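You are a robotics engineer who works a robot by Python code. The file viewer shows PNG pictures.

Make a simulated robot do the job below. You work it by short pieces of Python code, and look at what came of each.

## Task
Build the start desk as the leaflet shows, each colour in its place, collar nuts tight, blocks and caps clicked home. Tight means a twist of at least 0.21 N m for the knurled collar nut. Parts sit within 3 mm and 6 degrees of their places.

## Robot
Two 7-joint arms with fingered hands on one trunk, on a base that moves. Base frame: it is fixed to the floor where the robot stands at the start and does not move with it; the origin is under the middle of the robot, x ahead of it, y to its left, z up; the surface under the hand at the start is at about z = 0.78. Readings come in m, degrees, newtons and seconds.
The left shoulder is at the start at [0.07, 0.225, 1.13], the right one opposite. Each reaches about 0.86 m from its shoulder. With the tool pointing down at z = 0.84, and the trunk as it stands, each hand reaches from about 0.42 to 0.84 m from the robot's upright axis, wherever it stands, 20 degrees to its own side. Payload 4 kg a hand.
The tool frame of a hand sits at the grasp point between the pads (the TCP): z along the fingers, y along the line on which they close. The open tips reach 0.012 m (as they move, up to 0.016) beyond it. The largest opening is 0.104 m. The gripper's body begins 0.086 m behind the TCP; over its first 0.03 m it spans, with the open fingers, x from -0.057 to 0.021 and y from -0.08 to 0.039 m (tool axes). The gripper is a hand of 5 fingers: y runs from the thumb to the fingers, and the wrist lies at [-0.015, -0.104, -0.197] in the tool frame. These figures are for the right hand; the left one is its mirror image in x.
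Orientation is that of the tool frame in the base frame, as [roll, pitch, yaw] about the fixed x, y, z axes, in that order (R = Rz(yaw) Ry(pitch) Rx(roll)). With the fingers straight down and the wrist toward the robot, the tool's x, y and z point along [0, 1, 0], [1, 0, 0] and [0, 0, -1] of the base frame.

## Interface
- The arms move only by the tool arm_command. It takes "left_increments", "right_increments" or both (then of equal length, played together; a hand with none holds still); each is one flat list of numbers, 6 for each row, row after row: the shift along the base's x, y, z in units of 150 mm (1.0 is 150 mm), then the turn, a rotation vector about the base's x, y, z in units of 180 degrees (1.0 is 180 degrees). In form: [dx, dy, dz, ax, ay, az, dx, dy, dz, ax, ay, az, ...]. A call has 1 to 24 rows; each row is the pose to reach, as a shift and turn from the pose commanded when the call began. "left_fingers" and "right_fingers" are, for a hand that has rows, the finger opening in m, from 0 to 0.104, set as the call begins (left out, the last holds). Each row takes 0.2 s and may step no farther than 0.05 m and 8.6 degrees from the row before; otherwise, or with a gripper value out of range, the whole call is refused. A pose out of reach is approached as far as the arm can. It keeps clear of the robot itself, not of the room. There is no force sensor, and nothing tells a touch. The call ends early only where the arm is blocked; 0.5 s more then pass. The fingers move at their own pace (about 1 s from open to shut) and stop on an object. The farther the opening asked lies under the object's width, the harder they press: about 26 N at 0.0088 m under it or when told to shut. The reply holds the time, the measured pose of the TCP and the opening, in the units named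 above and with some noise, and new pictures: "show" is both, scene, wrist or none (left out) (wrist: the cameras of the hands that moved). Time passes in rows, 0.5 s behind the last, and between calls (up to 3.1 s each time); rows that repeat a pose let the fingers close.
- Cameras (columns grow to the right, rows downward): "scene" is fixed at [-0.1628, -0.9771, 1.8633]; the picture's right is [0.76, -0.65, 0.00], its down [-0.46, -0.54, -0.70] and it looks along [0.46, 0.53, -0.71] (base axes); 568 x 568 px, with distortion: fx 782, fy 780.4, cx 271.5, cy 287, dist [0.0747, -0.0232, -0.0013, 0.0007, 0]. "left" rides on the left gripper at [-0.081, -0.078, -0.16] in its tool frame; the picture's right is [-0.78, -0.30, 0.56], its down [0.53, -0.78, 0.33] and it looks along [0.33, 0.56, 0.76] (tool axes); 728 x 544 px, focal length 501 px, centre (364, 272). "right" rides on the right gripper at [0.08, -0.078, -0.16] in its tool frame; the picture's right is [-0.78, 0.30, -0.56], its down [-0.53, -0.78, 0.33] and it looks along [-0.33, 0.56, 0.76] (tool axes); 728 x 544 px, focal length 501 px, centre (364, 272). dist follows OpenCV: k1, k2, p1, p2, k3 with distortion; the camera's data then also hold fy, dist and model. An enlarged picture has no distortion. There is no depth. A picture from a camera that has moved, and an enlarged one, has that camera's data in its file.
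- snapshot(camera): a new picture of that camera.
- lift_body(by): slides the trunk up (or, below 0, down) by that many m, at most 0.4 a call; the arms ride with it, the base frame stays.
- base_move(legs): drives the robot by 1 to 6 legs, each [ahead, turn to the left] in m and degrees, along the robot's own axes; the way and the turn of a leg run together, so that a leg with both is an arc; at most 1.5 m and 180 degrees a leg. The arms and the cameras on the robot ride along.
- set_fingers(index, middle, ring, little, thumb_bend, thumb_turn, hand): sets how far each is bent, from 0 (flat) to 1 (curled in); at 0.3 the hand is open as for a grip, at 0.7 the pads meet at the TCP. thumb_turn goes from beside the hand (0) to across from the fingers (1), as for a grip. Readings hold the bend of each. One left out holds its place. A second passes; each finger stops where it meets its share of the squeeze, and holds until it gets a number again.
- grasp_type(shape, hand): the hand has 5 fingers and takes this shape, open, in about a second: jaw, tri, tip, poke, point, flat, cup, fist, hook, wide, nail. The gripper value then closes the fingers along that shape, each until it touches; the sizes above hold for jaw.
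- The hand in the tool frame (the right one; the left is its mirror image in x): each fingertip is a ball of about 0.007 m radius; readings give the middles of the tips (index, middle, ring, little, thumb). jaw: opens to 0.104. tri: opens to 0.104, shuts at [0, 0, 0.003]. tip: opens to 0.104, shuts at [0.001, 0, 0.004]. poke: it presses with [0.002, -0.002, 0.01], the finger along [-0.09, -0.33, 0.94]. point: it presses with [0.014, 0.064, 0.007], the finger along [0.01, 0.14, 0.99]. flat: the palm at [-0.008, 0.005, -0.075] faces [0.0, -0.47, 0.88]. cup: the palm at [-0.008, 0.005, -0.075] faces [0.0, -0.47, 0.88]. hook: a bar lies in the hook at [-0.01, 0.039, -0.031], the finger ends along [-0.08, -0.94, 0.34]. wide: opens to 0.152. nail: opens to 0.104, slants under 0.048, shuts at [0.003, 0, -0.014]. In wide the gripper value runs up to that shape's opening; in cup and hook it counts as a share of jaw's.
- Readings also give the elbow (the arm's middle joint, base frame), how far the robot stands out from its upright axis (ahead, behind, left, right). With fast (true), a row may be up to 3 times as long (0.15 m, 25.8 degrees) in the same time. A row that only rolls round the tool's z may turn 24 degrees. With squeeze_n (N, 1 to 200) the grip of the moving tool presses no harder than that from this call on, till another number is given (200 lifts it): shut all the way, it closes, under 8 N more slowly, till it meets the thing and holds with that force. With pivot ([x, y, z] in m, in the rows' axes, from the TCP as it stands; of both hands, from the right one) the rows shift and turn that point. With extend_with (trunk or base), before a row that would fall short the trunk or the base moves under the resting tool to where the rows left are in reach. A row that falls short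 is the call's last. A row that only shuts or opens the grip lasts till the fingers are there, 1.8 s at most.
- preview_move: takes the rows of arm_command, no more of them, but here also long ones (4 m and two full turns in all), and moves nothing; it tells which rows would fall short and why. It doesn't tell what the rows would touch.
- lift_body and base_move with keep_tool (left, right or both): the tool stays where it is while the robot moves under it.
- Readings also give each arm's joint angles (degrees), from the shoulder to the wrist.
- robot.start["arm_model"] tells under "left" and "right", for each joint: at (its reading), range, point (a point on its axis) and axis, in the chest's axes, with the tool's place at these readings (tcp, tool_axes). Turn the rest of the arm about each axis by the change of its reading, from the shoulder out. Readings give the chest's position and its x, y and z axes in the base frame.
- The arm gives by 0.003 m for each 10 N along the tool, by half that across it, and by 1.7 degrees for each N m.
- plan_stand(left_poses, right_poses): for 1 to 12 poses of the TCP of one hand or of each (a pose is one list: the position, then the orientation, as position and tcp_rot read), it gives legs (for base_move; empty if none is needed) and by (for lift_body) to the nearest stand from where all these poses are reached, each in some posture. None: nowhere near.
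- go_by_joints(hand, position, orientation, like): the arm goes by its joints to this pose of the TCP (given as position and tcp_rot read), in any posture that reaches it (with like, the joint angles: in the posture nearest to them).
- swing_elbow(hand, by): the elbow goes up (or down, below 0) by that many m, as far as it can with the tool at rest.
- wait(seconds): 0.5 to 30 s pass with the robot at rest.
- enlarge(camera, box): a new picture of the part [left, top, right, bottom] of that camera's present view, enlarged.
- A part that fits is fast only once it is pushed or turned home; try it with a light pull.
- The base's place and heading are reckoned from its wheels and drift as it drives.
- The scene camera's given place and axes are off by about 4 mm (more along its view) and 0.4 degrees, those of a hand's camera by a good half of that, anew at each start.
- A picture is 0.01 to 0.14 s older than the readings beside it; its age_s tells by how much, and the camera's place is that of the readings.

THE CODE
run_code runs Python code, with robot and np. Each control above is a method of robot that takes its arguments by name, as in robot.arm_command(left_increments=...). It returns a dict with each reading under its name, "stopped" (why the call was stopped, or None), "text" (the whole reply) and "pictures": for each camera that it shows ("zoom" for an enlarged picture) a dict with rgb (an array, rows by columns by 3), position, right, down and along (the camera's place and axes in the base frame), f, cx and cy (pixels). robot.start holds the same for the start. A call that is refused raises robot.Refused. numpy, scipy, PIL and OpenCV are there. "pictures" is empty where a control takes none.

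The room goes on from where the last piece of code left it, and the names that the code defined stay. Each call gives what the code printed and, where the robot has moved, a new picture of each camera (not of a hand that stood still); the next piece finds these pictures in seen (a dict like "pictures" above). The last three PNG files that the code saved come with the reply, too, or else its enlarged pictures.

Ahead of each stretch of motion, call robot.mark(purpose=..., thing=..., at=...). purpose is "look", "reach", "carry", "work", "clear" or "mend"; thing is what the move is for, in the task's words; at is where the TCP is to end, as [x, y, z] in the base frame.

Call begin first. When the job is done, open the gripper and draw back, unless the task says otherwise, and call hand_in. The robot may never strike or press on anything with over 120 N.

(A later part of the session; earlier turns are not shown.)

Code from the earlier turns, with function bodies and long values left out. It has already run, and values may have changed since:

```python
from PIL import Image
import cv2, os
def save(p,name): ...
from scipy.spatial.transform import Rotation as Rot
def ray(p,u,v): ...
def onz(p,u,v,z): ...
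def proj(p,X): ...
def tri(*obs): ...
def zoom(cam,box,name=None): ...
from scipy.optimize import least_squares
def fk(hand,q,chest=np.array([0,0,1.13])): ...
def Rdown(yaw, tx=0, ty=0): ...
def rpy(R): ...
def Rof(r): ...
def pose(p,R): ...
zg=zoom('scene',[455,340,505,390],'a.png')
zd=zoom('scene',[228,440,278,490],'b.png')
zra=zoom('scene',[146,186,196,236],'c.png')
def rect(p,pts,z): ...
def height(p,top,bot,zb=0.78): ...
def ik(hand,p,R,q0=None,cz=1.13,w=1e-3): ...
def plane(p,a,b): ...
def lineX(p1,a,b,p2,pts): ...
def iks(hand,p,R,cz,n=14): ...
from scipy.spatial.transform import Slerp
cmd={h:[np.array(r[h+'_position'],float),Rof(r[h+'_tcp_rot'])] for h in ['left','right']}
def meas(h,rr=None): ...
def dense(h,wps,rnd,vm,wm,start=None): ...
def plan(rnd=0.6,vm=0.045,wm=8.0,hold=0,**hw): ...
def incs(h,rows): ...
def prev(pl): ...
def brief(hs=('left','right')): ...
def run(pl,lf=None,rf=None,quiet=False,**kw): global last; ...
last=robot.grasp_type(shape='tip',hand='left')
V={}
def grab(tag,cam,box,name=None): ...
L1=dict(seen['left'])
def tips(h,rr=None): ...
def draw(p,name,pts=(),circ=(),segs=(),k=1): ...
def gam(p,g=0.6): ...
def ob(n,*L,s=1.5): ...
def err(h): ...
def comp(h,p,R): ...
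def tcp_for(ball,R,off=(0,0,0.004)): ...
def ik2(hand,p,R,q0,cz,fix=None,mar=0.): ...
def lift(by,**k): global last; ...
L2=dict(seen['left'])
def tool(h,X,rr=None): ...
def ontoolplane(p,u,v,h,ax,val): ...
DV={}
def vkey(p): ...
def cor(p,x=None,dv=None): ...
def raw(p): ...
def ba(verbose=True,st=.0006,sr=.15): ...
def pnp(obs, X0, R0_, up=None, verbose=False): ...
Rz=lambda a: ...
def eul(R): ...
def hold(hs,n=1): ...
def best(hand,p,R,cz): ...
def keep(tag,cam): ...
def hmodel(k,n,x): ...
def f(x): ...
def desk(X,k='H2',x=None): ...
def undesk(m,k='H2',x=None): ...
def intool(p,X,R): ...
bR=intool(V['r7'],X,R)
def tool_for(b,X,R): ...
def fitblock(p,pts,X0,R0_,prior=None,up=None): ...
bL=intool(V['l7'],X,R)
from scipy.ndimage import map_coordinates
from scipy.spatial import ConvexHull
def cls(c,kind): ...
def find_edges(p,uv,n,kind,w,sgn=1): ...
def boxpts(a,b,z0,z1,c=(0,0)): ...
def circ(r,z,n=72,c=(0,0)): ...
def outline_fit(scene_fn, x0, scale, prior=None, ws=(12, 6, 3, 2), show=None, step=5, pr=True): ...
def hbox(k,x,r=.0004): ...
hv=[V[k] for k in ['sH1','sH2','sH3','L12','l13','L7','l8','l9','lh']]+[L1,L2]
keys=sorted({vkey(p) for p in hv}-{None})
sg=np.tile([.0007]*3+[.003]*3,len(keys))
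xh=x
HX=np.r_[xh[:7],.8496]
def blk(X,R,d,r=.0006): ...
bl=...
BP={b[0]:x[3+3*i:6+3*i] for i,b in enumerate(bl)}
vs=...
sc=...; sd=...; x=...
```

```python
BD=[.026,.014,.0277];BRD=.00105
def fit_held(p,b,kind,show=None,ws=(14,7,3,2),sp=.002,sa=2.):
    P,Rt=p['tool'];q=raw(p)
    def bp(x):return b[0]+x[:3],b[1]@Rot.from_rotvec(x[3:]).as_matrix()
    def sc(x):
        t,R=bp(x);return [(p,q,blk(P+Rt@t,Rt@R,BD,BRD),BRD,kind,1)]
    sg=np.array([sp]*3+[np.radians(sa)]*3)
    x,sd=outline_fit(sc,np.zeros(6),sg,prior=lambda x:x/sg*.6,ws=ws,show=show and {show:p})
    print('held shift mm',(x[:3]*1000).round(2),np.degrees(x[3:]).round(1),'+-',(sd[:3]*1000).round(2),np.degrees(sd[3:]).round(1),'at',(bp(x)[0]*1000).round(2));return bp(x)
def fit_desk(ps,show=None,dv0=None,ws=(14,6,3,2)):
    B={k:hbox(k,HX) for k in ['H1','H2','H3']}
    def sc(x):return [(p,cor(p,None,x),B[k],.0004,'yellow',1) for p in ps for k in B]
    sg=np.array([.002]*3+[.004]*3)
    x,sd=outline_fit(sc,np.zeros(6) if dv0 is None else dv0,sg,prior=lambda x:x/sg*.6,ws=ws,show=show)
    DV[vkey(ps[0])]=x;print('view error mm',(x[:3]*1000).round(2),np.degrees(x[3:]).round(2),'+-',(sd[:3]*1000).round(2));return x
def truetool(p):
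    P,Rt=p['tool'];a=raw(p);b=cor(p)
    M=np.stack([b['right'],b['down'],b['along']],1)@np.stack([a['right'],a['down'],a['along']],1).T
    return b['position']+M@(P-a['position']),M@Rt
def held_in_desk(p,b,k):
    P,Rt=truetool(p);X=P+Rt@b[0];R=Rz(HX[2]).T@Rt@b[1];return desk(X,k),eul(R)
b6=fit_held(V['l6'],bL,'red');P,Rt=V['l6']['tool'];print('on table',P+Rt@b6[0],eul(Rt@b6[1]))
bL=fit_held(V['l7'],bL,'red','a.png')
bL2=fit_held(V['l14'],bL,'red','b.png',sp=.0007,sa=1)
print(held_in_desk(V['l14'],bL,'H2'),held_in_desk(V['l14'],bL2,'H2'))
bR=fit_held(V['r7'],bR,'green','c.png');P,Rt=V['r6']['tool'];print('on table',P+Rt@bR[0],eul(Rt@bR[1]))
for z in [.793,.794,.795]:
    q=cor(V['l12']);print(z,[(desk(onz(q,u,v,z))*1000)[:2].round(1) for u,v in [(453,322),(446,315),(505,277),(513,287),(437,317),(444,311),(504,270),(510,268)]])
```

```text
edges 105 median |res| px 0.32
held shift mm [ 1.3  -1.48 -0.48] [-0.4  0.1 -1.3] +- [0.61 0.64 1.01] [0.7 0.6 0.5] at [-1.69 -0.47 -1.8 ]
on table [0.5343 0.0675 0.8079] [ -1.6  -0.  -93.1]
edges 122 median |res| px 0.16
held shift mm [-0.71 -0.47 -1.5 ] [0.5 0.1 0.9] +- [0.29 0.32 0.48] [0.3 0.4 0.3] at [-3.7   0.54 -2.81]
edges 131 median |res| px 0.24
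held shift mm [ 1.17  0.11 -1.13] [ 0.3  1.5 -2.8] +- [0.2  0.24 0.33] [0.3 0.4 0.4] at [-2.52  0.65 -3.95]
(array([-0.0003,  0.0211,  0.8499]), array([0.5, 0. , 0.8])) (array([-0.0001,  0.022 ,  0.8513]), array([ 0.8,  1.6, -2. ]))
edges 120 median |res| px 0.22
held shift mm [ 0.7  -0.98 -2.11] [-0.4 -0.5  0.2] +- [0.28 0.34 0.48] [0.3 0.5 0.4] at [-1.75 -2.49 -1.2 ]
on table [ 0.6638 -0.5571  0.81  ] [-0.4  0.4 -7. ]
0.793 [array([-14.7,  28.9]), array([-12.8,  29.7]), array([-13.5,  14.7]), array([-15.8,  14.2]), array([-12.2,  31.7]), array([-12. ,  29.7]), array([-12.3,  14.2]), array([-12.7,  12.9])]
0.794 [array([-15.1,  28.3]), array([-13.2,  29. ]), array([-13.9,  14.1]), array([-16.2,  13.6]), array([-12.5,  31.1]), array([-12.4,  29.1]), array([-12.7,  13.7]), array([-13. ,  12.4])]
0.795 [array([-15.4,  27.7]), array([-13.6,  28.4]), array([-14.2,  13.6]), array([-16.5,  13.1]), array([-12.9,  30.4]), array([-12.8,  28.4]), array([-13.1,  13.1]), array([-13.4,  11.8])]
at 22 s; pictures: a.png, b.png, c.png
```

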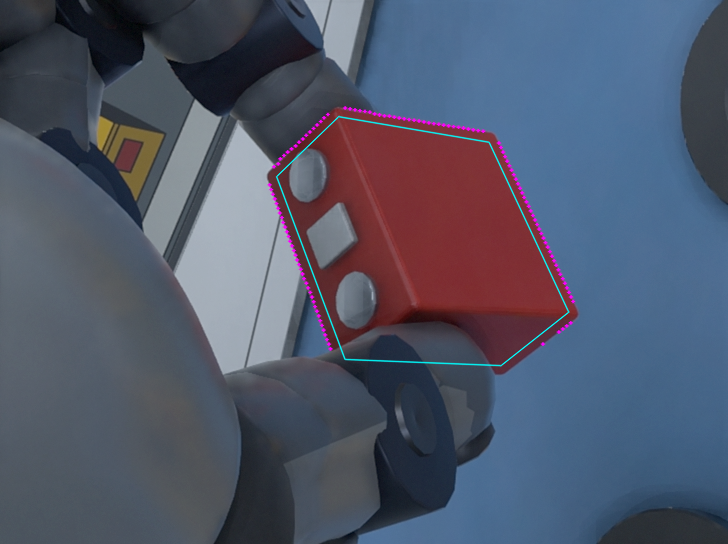

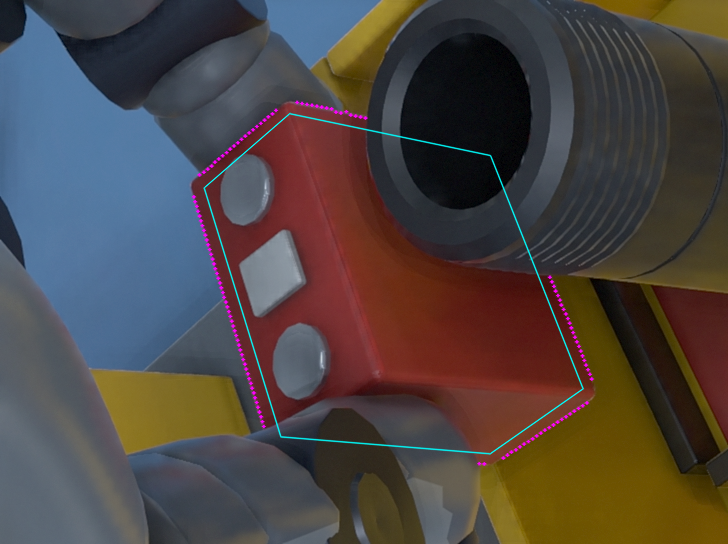

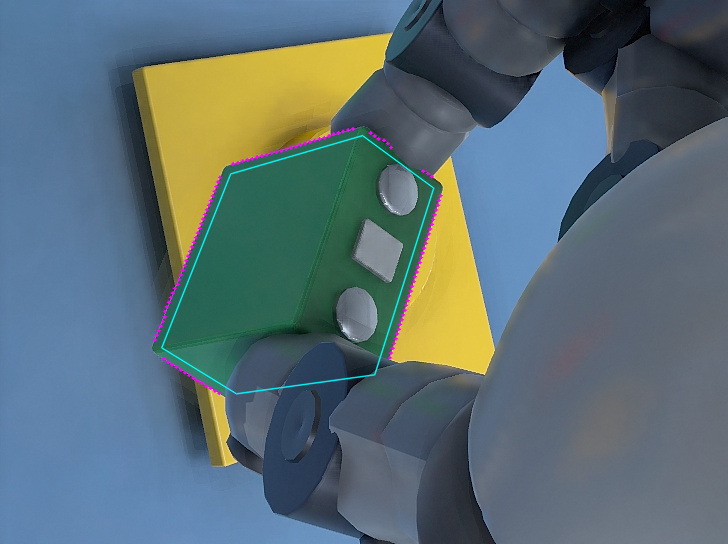

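```python
def fit_held2(p,b,kind,others=(),show=None,ws=(14,7,3,2),sp=(.002,.001,.0008),sa=5.):
    P,Rt=truetool(p)
    def bp(x):return b[0]+x[:3],b[1]@Rot.from_rotvec(x[3:]).as_matrix()
    def sc(x):
        t,R=bp(x);B=blk(P+Rt@t,Rt@R,BD,BRD);return [(pp,cor(pp),B,BRD,kind,1) for pp in (p,)+tuple(others)]
    sg=np.array(list(sp)+[np.radians(sa)]*3)
    x,sd=outline_fit(sc,np.zeros(6),sg,prior=lambda x:x/sg*.6,ws=ws,show=show)
    print('held shift mm',(x[:3]*1000).round(2),np.degrees(x[3:]).round(1),'+-',(sd[:3]*1000).round(2),np.degrees(sd[3:]).round(1),'at',(bp(x)[0]*1000).round(2));return bp(x)
b1=fit_held2(V['l14'],bL,'red');print(held_in_desk(V['l14'],b1,'H2'))
b2=fit_held2(V['l14'],bL,'red',others=[V['s12']],show={'a.png':V['s12'],'b.png':V['l14']});print(held_in_desk(V['l14'],b2,'H2'))
print(last['left_fingertips'],last['left_bend'])
```

```text
edges 131 median |res| px 0.19
held shift mm [ 1.13  0.02 -1.22] [ 0.3  1.3 -3.1] +- [0.24 0.3  0.41] [0.3 0.4 0.4] at [-2.57  0.56 -4.03]
(array([-0.0002,  0.0219,  0.8514]), array([ 0.8,  1.4, -2.3]))
edges 178 median |res| px 0.27
held shift mm [ 0.99 -0.16 -1.45] [ 0.4  1.  -3.3] +- [0.17 0.19 0.28] [0.2 0.3 0.3] at [-2.7   0.38 -4.27]
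(array([-0.0004,  0.0217,  0.8516]), array([ 0.9,  1.1, -2.5]))
[[-0.0008, 0.0154, 0.0036], [0.0091, -0.0021, -0.0594], [0.0257, -0.0056, -0.0644], [0.0374, -0.0059, -0.0698], [-0.0002, -0.0178, 0.0036]] [0.63, 1.0, 1.0, 1.0, 0.61, 1.0]
at 22 s; pictures: a.png, b.png
```

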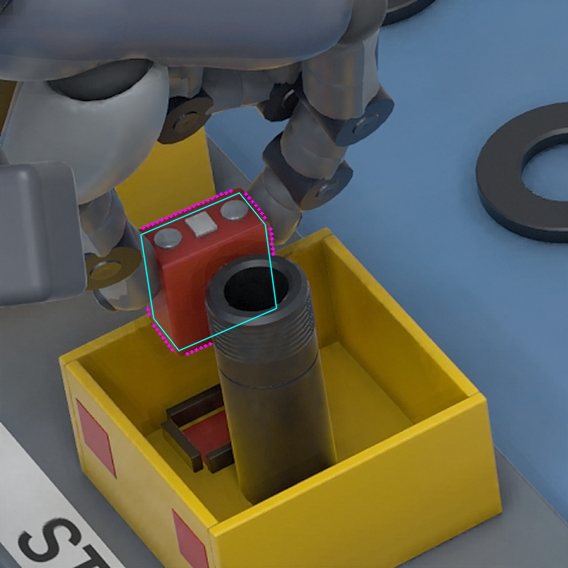

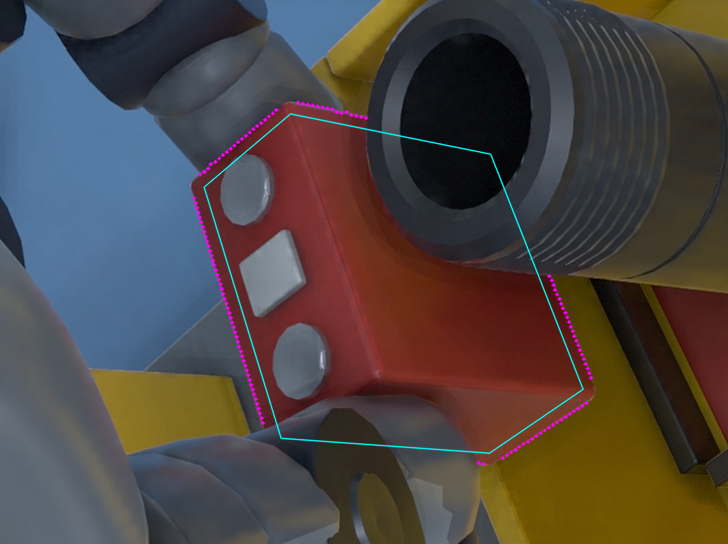

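```python
def aim(h,p,b,X,R):
    # command that brings the held part to the true pose X,R, from the view p taken at the present command
    P,Rt=truetool(p);tp,tR=tool_for(b,X,R)
    return cmd[h][0]+(tp-P),tR@Rt.T@cmd[h][1]
bL=b2
RD=Rz(HX[2])
pa,Ra_=aim('left',V['l14'],bL,undesk([0,.021,.8250]),RD)
run(plan(left=[(pa+[0,0,.012],Ra_,.012),(pa,Ra_,.01)]))
def look(h,tag,b,kind,k,box=None):
    F=keep_now(tag+'F',h)
    z=grab(tag,h,[320,300,450,420] if h=='left' else [278,300,408,420]);w=grab(tag+'w',h,box or ([300,190,620,480] if h=='left' else [108,190,428,480]))
    fit_desk([F,w]);b=fit_held2(z,b,kind,show={'a.png':z},sp=(.001,.0005,.0004),sa=2.);save(gam(w,.7),'b.png')
    X,e=held_in_desk(z,b,k);R=Rot.from_euler('xyz',e,degrees=True).as_matrix();print('top',(X*1000).round(2),'bottom',((X+R@[0,0,-BD[2]])*1000).round(2),e);return z,b
def keep_now(tag,cam):
    p=dict(robot.snapshot(camera=cam)['pictures'][cam]);p['cam']=cam
    if cam!='scene':p['tool']=meas(cam)
    V[tag]=p;return p
z,bL=look('left','l15',bL,'red','H2');grab('s15','scene',[108,250,174,316],'c.png')
```

```text
left t 23.1 pos [ 0.3283 -0.0067  0.8232] err mm [-1.6 -0.4 -1.6] rot err [ 0.01 -0.12  0.23] open 0.0181 q [12.9, 10.7, -74.7, 109.4, -25.2, -100.2, 61.9] elb [0.1483, 0.2656, 0.9713] cz 1.2889
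edges 383 median |res| px 0.2
view error mm [-0.27  0.92 -1.51] [-0.02  0.07 -0.04] +- [0.1  0.04 0.09]
edges 42 median |res| px 0.11
held shift mm [-0.25 -0.16  0.05] [-0.   0.4  0. ] +- [0.23 0.37 0.38] [0.5 0.9 0.8] at [-2.95  0.21 -4.22]
top [  0.56  22.07 825.11] bottom [  0.41  22.02 797.41] [-0.1  0.3  0.2]
at 23 s; pictures: scene, left, a.png, b.png, c.png
```

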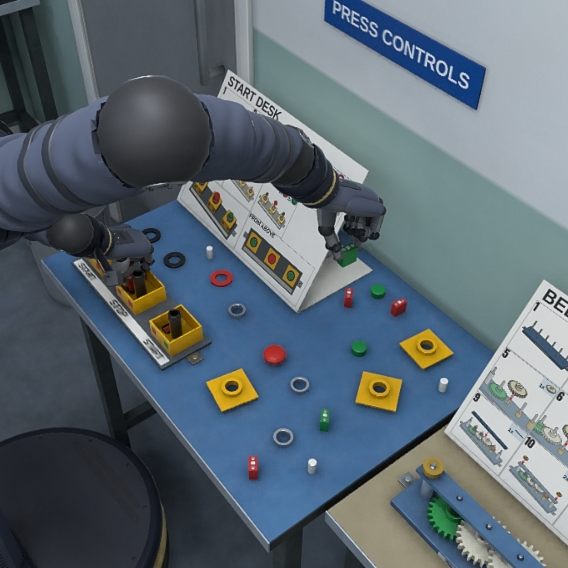

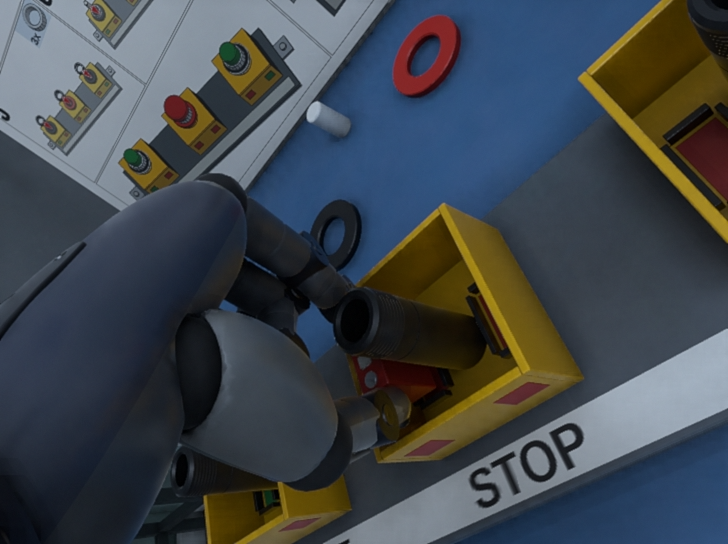

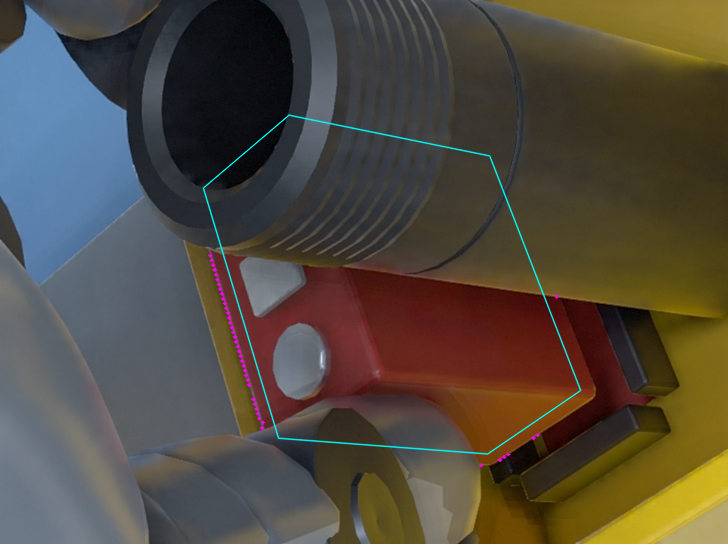

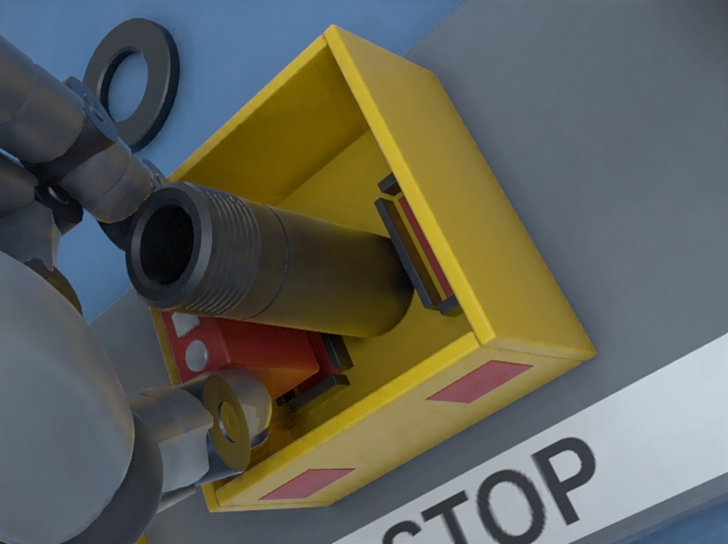

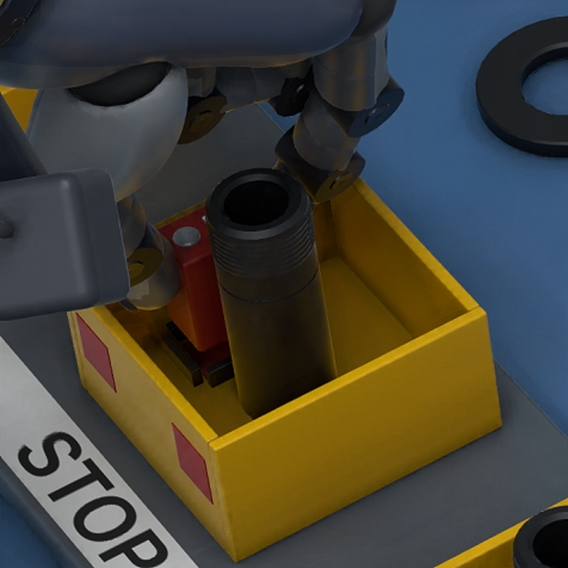

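```python
q=cor(V['l15'])
for zf in [.789,.790,.791]:
    print(zf,'rail h',round(height(q,(638,433),(670,432),zf)*1000,1),round(height(q,(651,393),(679,385),zf)*1000,1))
for z_ in [.794,.795]:print(z_,[(desk(onz(q,u,v,z_))*1000)[:2].round(1) for u,v in [(519,476),(629,405),(638,433),(532,503),(644,394),(651,393),(604,308),(617,310)]])
for z_ in [.789,.790,.791]:print(z_,'floor',(desk(onz(cor(V['sH2']),337,211,z_))*1000).round(1),(desk(onz(cor(V['l8']),598,123,z_))*1000).round(1))
robot.mark(purpose='carry',thing='red block into the STOP housing left socket',at=[0.328,-0.008,0.817])
pa,Ra_=aim('left',V['l15'],bL,undesk([0,.021,.8205]),RD)
run(plan(left=[(pa+[0,0,.0042],Ra_,.002),(pa,Ra_,.003)],rnd=0))
z,bL=look('left','l16',bL,'red','H2');grab('s16','scene',[108,250,174,316],'c.png')
```

```text
0.789 rail h 4.5 3.9
0.79 rail h 4.5 3.9
0.791 rail h 4.5 3.9
0.794 [array([-13.1,  28.9]), array([-13.2,  15. ]), array([-15.8,  15.2]), array([-15.8,  28.6]), array([-13.1,  13.1]), array([-13.4,  12.4]), array([-4.5, 13.6]), array([-5.3, 12.4])]
0.795 [array([-13.5,  28.1]), array([-13.6,  14.3]), array([-16.2,  14.5]), array([-16.2,  27.8]), array([-13.5,  12.4]), array([-13.8,  11.7]), array([-4.9, 12.9]), array([-5.8, 11.7])]
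0.789 floor [ 31.5  32.4 789. ] [ 31.5 -31.5 789. ]
0.79 floor [ 31.1  31.5 790. ] [ 31.1 -31.1 790. ]
0.791 floor [ 30.7  30.5 791. ] [ 30.8 -30.7 791. ]
left t 24.1 pos [ 0.3276 -0.0074  0.8194] err mm [-1.7 -0.1 -0.8] rot err [-0.24  0.04  0.05] open 0.0181 q [13.3, 11.0, -75.7, 109.0, -25.0, -99.6, 63.0] elb [0.1512, 0.269, 0.9743] cz 1.2888
edges 375 median |res| px 0.18
view error mm [-1.41  1.11 -1.47] [0.03 0.03 0.07] +- [0.08 0.04 0.09]
edges 75 median |res| px 0.22
held shift mm [-0.79  0.85 -0.03] [ 1.2 -0.7 -0.3] +- [0.24 0.33 0.38] [0.3 0.8 0.7] at [-3.74  1.06 -4.25]
top [ -0.43  20.68 821.22] bottom [ -0.19  21.16 793.53] [ 1.  -0.5 -0.4]
at 24 s; pictures: scene, left, a.png, b.png, c.png
```

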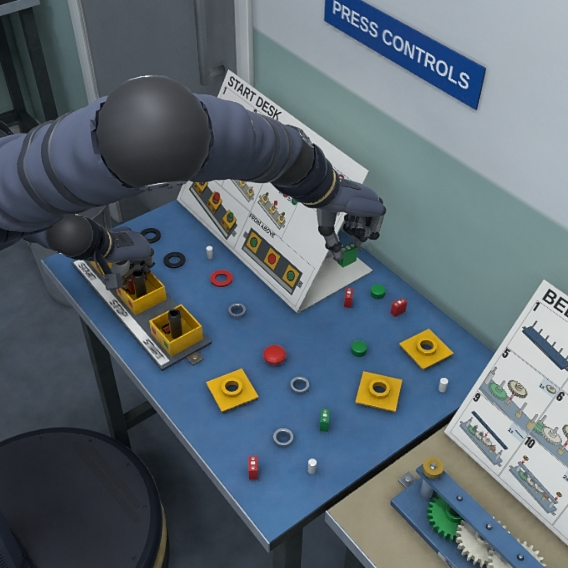

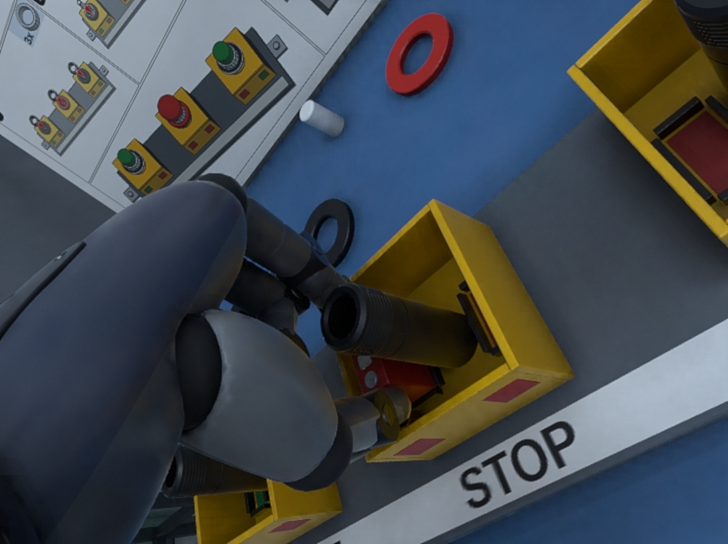

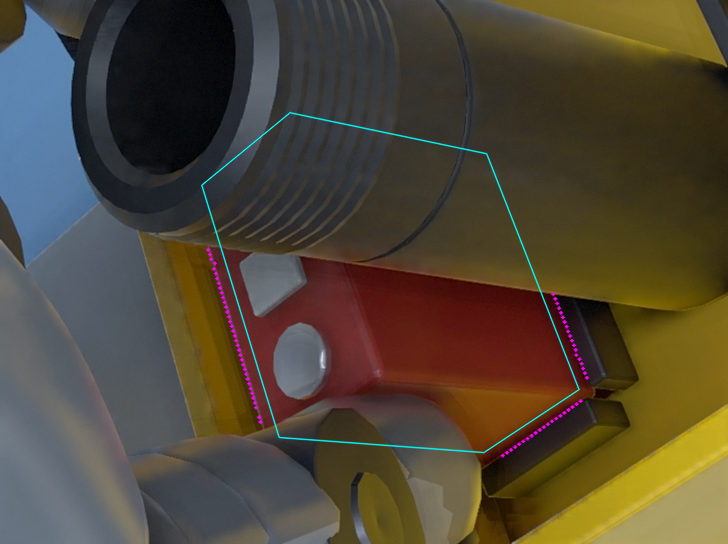

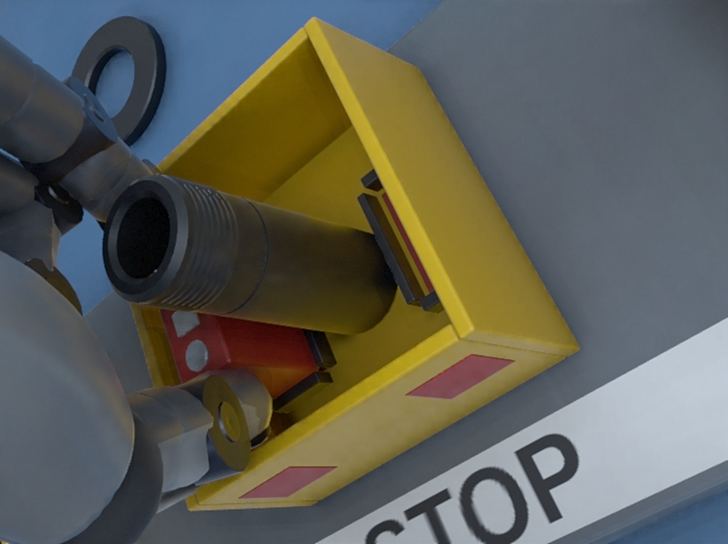

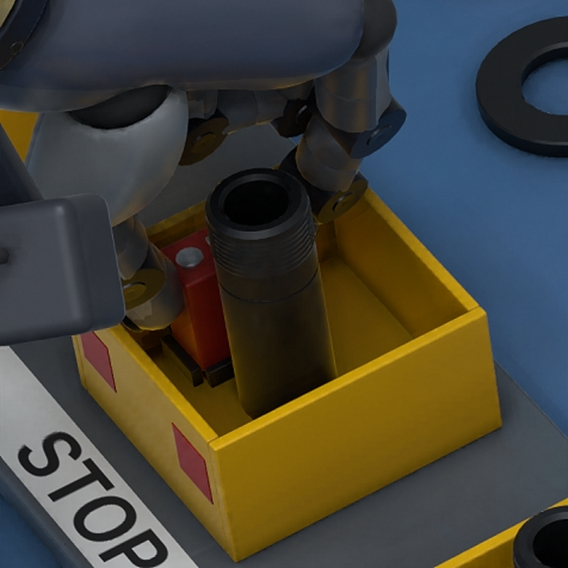

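```python
robot.mark(purpose='work',thing='red block, press home',at=[0.328,-0.0075,0.815])
c0=cmd['left'][0].copy()
run(plan(left=[(c0+[0,0,-.008],None,.003)],rnd=0))
print(last['left_fingertips'])
z,b_=look('left','l17',bL,'red','H2');grab('s17','scene',[108,250,174,316],'c.png')
```

```text
left t 24.9 pos [ 0.3273 -0.008   0.8186] err mm [-2.  -0.7  6.4] rot err [-0.28 -0.74  0.07] open 0.018 q [13.1, 11.2, -75.9, 108.6, -25.6, -98.8, 63.6] elb [0.1487, 0.2718, 0.968] cz 1.2897
[[0.0003, 0.0167, 0.0041], [0.0091, -0.0021, -0.0594], [0.0257, -0.0056, -0.0644], [0.0374, -0.0059, -0.0698], [-0.0002, -0.0178, 0.0036]]
edges 369 median |res| px 0.21
view error mm [-1.39  0.01 -0.31] [ 0.07  0.1  -0.02] +- [0.08 0.04 0.09]
edges 66 median |res| px 0.14
held shift mm [-0.27  0.08  0.12] [4.5 0.5 0.2] +- [0.23 0.36 0.38] [0.3 1.  0.8] at [-4.01  1.14 -4.12]
top [ -0.55  18.72 821.41] bottom [ -0.16  21.37 793.84] [ 5.5 -0.8 -0.3]
at 25 s; pictures: scene, a.png, b.png, c.png
```

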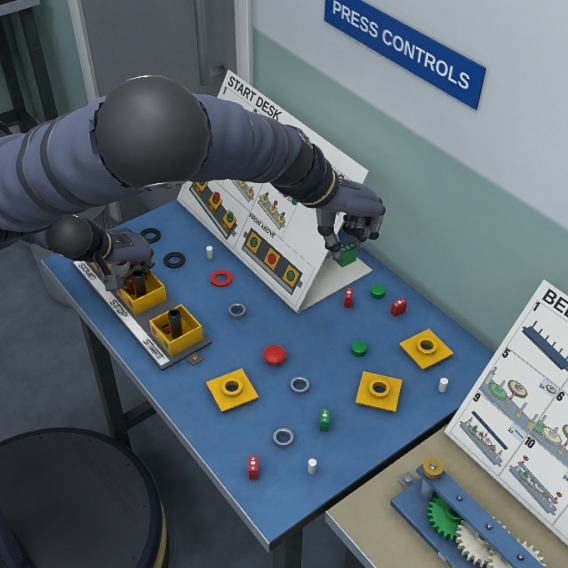

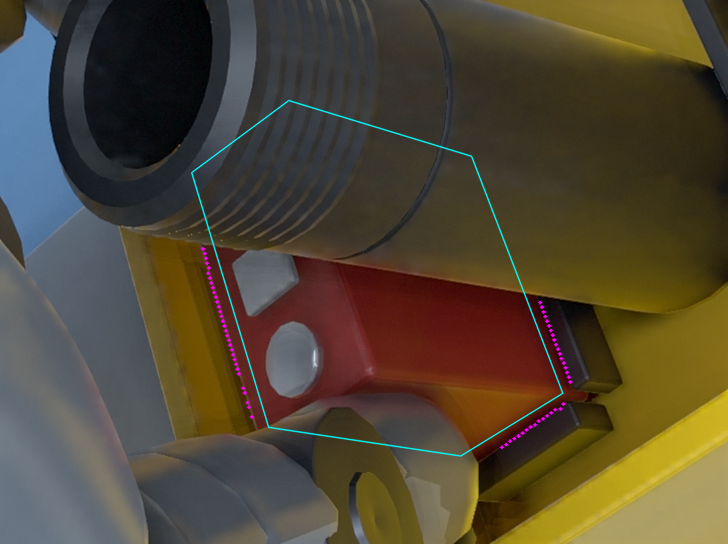

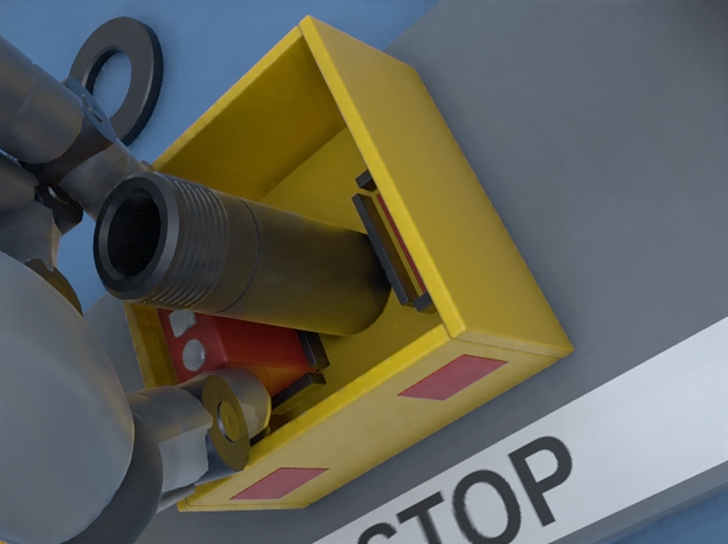

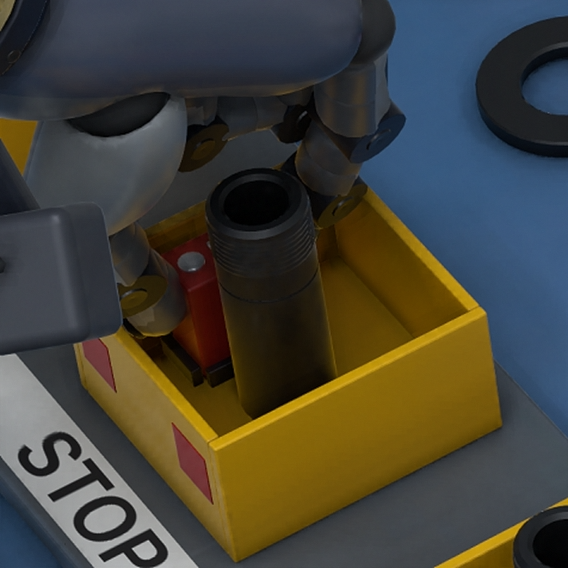

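```python
grab('t1','left',[365,375,455,465]);grab('t2','left',[290,240,390,330]);grab('t3','scene',[110,262,156,308])
q=cor(V['t1']);segs=[(undesk([-.031,-.031,.8223]),undesk([-.031,.031,.8223])),(undesk([.031,-.031,.8223]),undesk([.031,.031,.8223])),(undesk([-.031,.031,.8223]),undesk([.031,.031,.8223]))]
for k,n in [('t1','a.png'),('t2','b.png'),('t3','c.png')]:
    draw(gam(cor(V[k]),.55),n,segs=segs)
P,Rt=truetool(V['l17']);print('tcp in desk',desk(P),[desk(P+Rt@np.array(t)) for t in np.array(last['left_fingertips'])[[0,4]]])
print('thumb IP',desk(P+Rt@[0,-.028,-.016]),'index DIP',desk(P+Rt@[0,.0245,-.009]))
```

```text
tcp in desk [-0.0016  0.0236  0.8183] [array([0.0152, 0.0249, 0.8149]), array([-0.0193,  0.0241,  0.8141])]
thumb IP [-0.0301  0.0197  0.8329] index DIP [0.0226 0.0216 0.8279]
at 25 s; pictures: a.png, b.png, c.png
```

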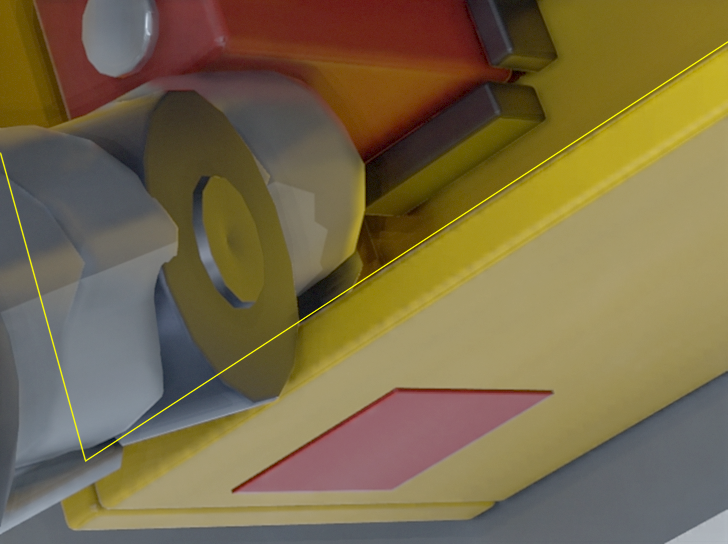

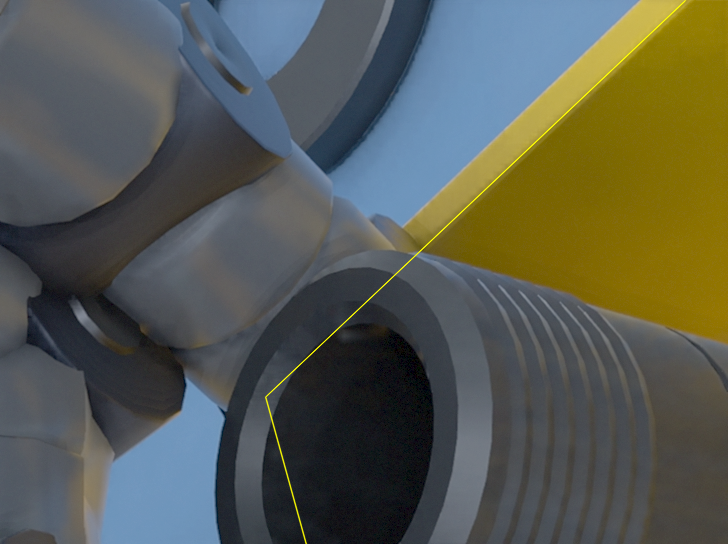

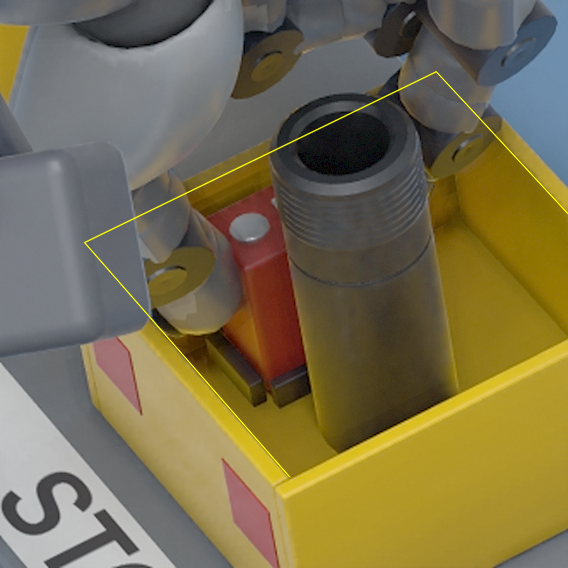

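```python
robot.mark(purpose='mend',thing='red block, grip higher',at=[0.328,-0.0075,0.822])
run(plan(left=[(c0+[0,0,0],None,.008)],rnd=0))
z,b_=look('left','l18',bL,'red','H2')
```

```text
left t 25.6 pos [ 0.3274 -0.0056  0.8185] err mm [-1.9  1.7 -1.7] rot err [-0.15 -0.06 -0.07] open 0.0179 q [13.1, 11.1, -75.6, 109.0, -25.2, -99.4, 62.9] elb [0.1487, 0.2718, 0.968] cz 1.2876
edges 379 median |res| px 0.17
view error mm [-1.23 -0.62 -1.31] [-0.09  0.1   0.02] +- [0.08 0.04 0.09]
edges 71 median |res| px 0.15
held shift mm [-0.82  0.32  0.11] [ 3.5 -0.3  0.2] +- [0.23 0.35 0.38] [0.3 0.9 0.8] at [-4.56  1.38 -4.14]
top [ -0.14  19.97 820.2 ] bottom [  0.31  22.14 792.59] [ 4.5 -0.9 -0.4]
at 26 s; pictures: scene, a.png, b.png
```

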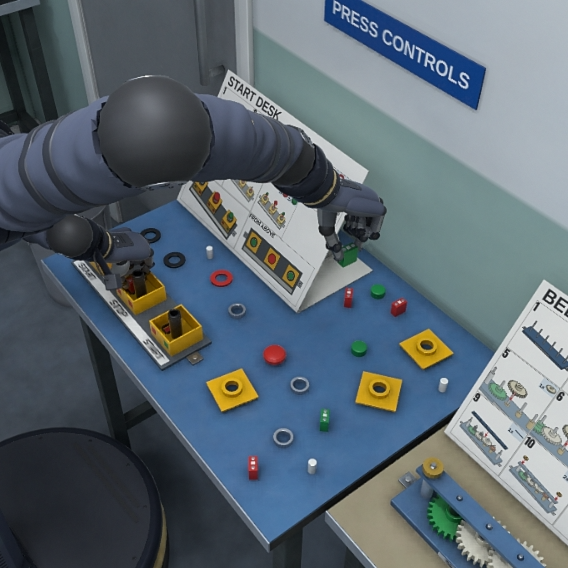

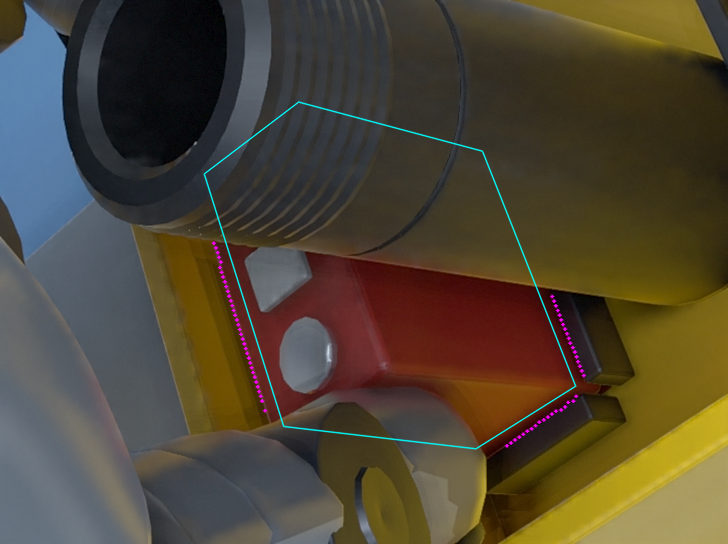

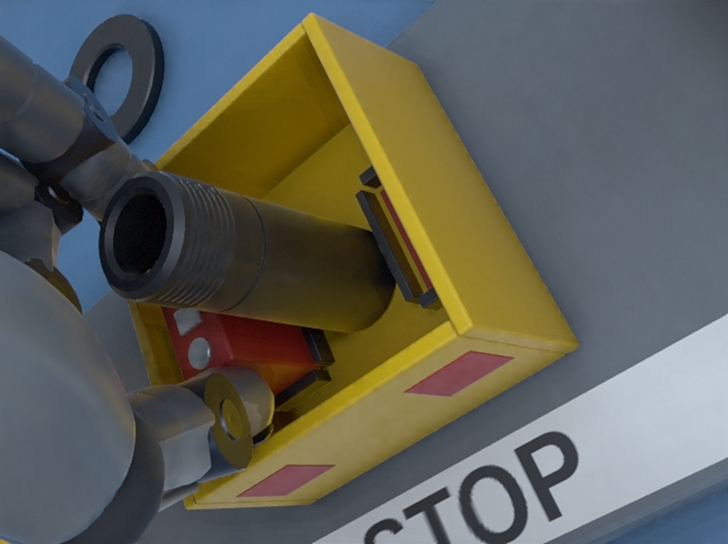

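```python
grab('t1','left',[395,350,460,415]);grab('t3','scene',[122,275,146,303])
save(gam(V['t1'],.5),'a.png');save(gam(V['t3'],.5),'b.png');save(gam(V['l16'],.5),'c.png')
```

```text
at 26 s; pictures: a.png, b.png, c.png
```

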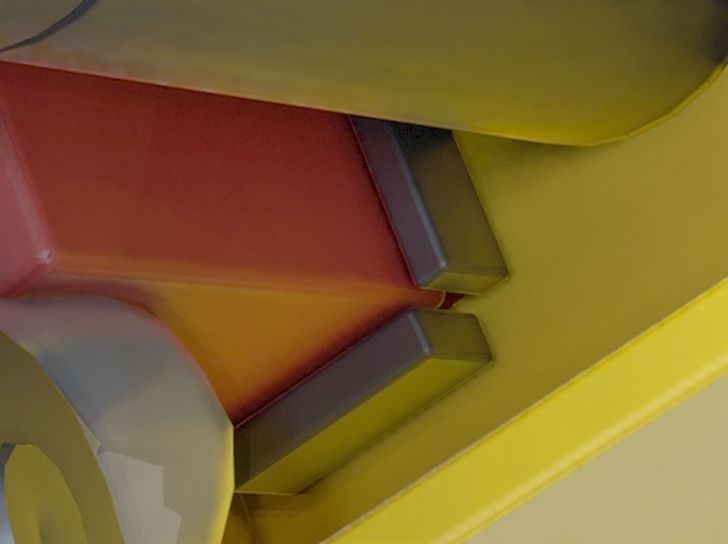

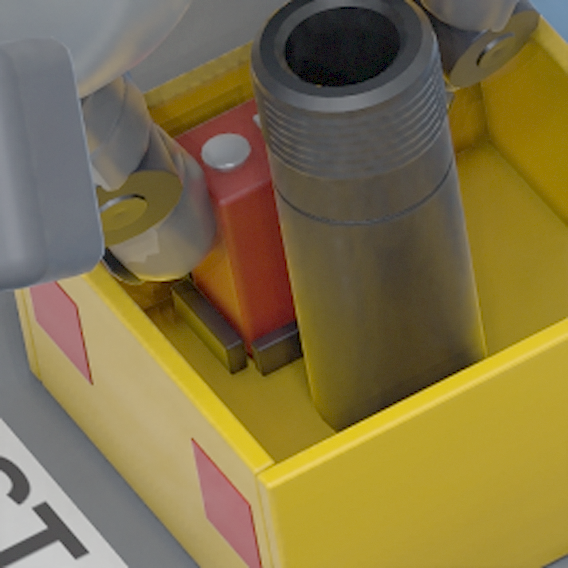

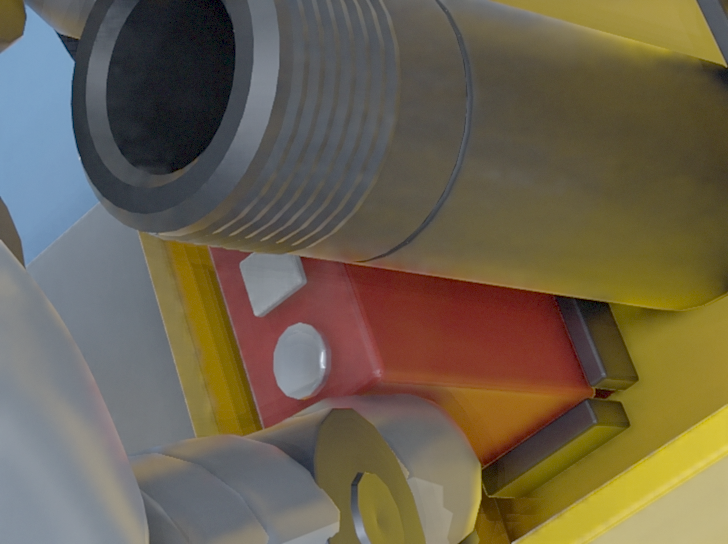

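```python
# ball centres to end 0.8165 high on the socket's line, hand upright
P,Rt=truetool(V['l18']);Rn=Rdown(HX[2],ty=2)
tp=tcp_for(undesk([0,.021,.8165]),Rn,(-.0003,-.001,.0038))
pa,Ra_=cmd['left'][0]+(tp-P),Rn@Rt.T@cmd['left'][1]
print((pa-cmd['left'][0])*1000)
rows=[(cmd['left'][0]+[0,0,.001],cmd['left'][1]),(cmd['left'][0]+[0,0,.003],cmd['left'][1])]
mid=Slerp([0,1],Rot.from_matrix([cmd['left'][1],Ra_]))(.5).as_matrix()
rows+=[((rows[-1][0]+pa)/2,mid),(pa,Ra_)]
run({'left':rows},lf=0.031)
print(last['left_fingertips'])
F=keep_now('l19F','left');w=grab('l19w','left',[300,190,620,480]);z=grab('l19','left',[320,300,450,420]);fit_desk([F,w]);save(gam(z,.6),'a.png');save(gam(grab('s19','scene',[116,265,156,305]),.6),'b.png')
```

```text
[ 2.193  -4.3471  3.1151]
left t 26.9 pos [ 0.328  -0.0126  0.8245] err mm [-3.5 -0.9  1.2] rot err [-0.05 -0.09  0.33] open 0.0318 q [11.0, 15.6, -71.1, 114.3, -19.7, -90.7, 66.1] elb [0.1406, 0.2979, 0.9754] cz 1.2889
[[0.0002, 0.0193, 0.0038], [0.0089, -0.0044, -0.0475], [0.0247, -0.0067, -0.0598], [0.0356, -0.0081, -0.0649], [0.0015, -0.0227, 0.0023]]
edges 344 median |res| px 0.12
view error mm [-0.37  0.11 -1.56] [-0.18 -0.04 -0.02] +- [0.11 0.07 0.12]
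at 27 s; pictures: scene, left, a.png, b.png
```

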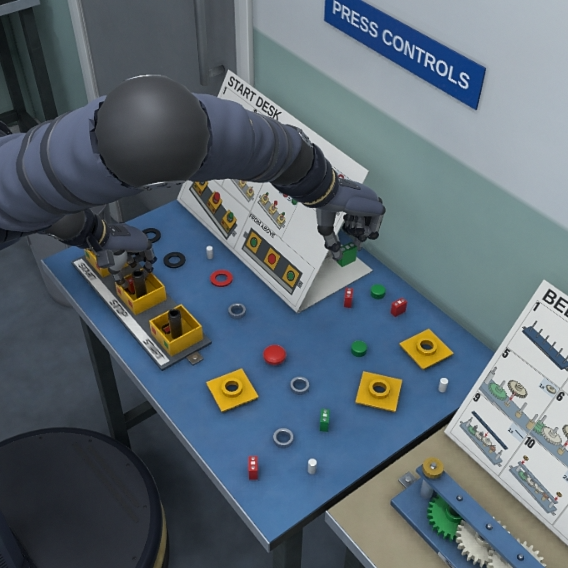

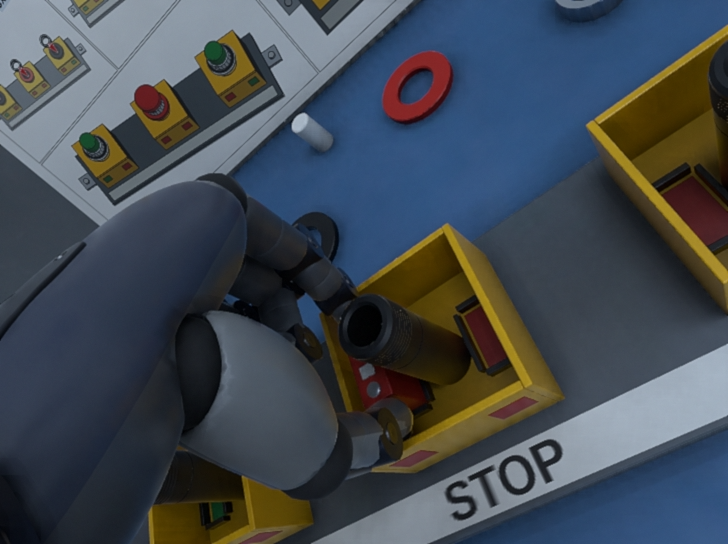

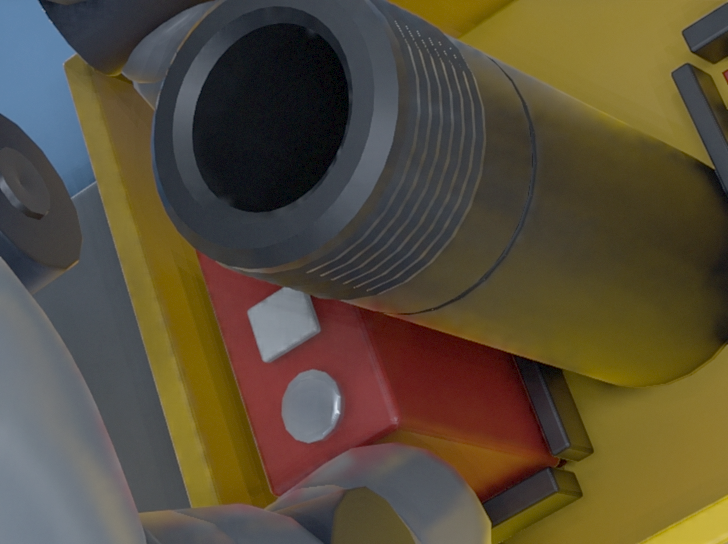

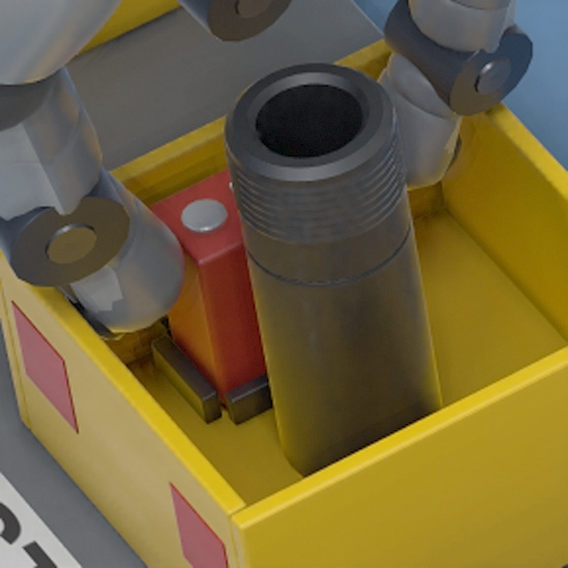

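```python
def zat(p,u,v,k,xy):
    o,d=ray(cor(p),u,v);B=undesk([xy[0],xy[1],0],k);t=((B-o)[:2]@d[:2])/(d[:2]@d[:2]);X=o+t*d;return (desk(X,k)*1000).round(2)
print('white',zat(V['l19'],284,324,'H2',(0,.021)),'corner',zat(V['l19'],396,424,'H2',(-.0126,.0144)),'scene corner',zat(V['s19'],198,260,'H2',(-.0126,.0144)))
print('foot corner',zat(V['l19'],558,460,'H2',(-.0126,.0144)),zat(V['s19'],224,405,'H2',(-.0126,.0144)))
print('floor: rail foot',zat(V['l19'],582,494,'H2',(-.0162,.0143)),'rail top',zat(V['l19'],558,494,'H2',(-.0162,.0143)))
P,Rt=truetool(V['l19']);print('tcp in desk',desk(P),[desk(P+Rt@np.array(t)) for t in np.array(last['left_fingertips'])[[0,4]]])
```

```text
white [ -0.23  21.2  819.66] corner [-12.77  14.53 819.05] scene corner [-12.68  14.44 819.76]
foot corner [-12.56  14.37 792.34] [-12.77  14.47 792.19]
floor: rail foot [-15.84  14.04 790.91] rail top [-16.21  14.31 795.13]
tcp in desk [0.0004 0.0192 0.8229] [array([0.0197, 0.0196, 0.8192]), array([-0.0223,  0.0206,  0.8206])]
at 27 s; pictures: none, as the robot has not moved
```

```python
P,Rt=truetool(V['l19']);tp=tcp_for(undesk([0,.021,.8155]),Rt,(.0006,-.001,.0036))
pa=cmd['left'][0]+(tp-P);print((tp-P)*1000)
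run(plan(left=[(pa,None,.002)],rnd=0),lf=0.0,squeeze_n=2)
print(last['left_fingertips'])
def view(h,tag,k='H2',sbox=None):
    F=keep_now(tag+'F',h);w=grab(tag+'w',h,[300,190,620,480] if h=='left' else [108,190,428,480]);z=grab(tag,h,[320,300,450,420] if h=='left' else [278,300,408,420]);fit_desk([F,w]);save(gam(z,.6),'a.png')
    if sbox:save(gam(grab(tag+'s','scene',sbox),.6),'b.png')
    P,Rt=truetool(z);print('tcp in desk',(desk(P,k)*1000).round(1),'tips',[(desk(P+Rt@np.array(t),k)*1000).round(1) for t in np.array(last[h+'_fingertips'])[[0,4]]]);return z
z=view('left','l20',sbox=[116,265,156,305])
```

```text
[ 0.6608  1.0422 -3.8589]
left t 28.0 pos [ 0.3281 -0.0116  0.8204] err mm [-4.  -0.9  0.9] rot err [ 0.05 -0.09  0.33] open 0.0202 q [10.8, 15.9, -71.0, 113.8, -19.7, -89.9, 66.4] elb [0.1391, 0.2976, 0.9717] cz 1.2889
[[0.0003, 0.0172, 0.0039], [0.008, -0.0041, -0.0498], [0.0246, -0.0062, -0.0582], [0.0358, -0.0069, -0.0633], [-0.0001, -0.0198, 0.004]]
edges 342 median |res| px 0.14
view error mm [-0.39  0.01 -2.15] [-0.07 -0.03 -0.02] +- [0.09 0.06 0.11]
tcp in desk [  0.4  20.1 818.3] tips [array([ 17.6,  20.7, 814.4]), array([-19.4,  20. , 814.2])]
at 28 s; pictures: scene, left, a.png, b.png
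```

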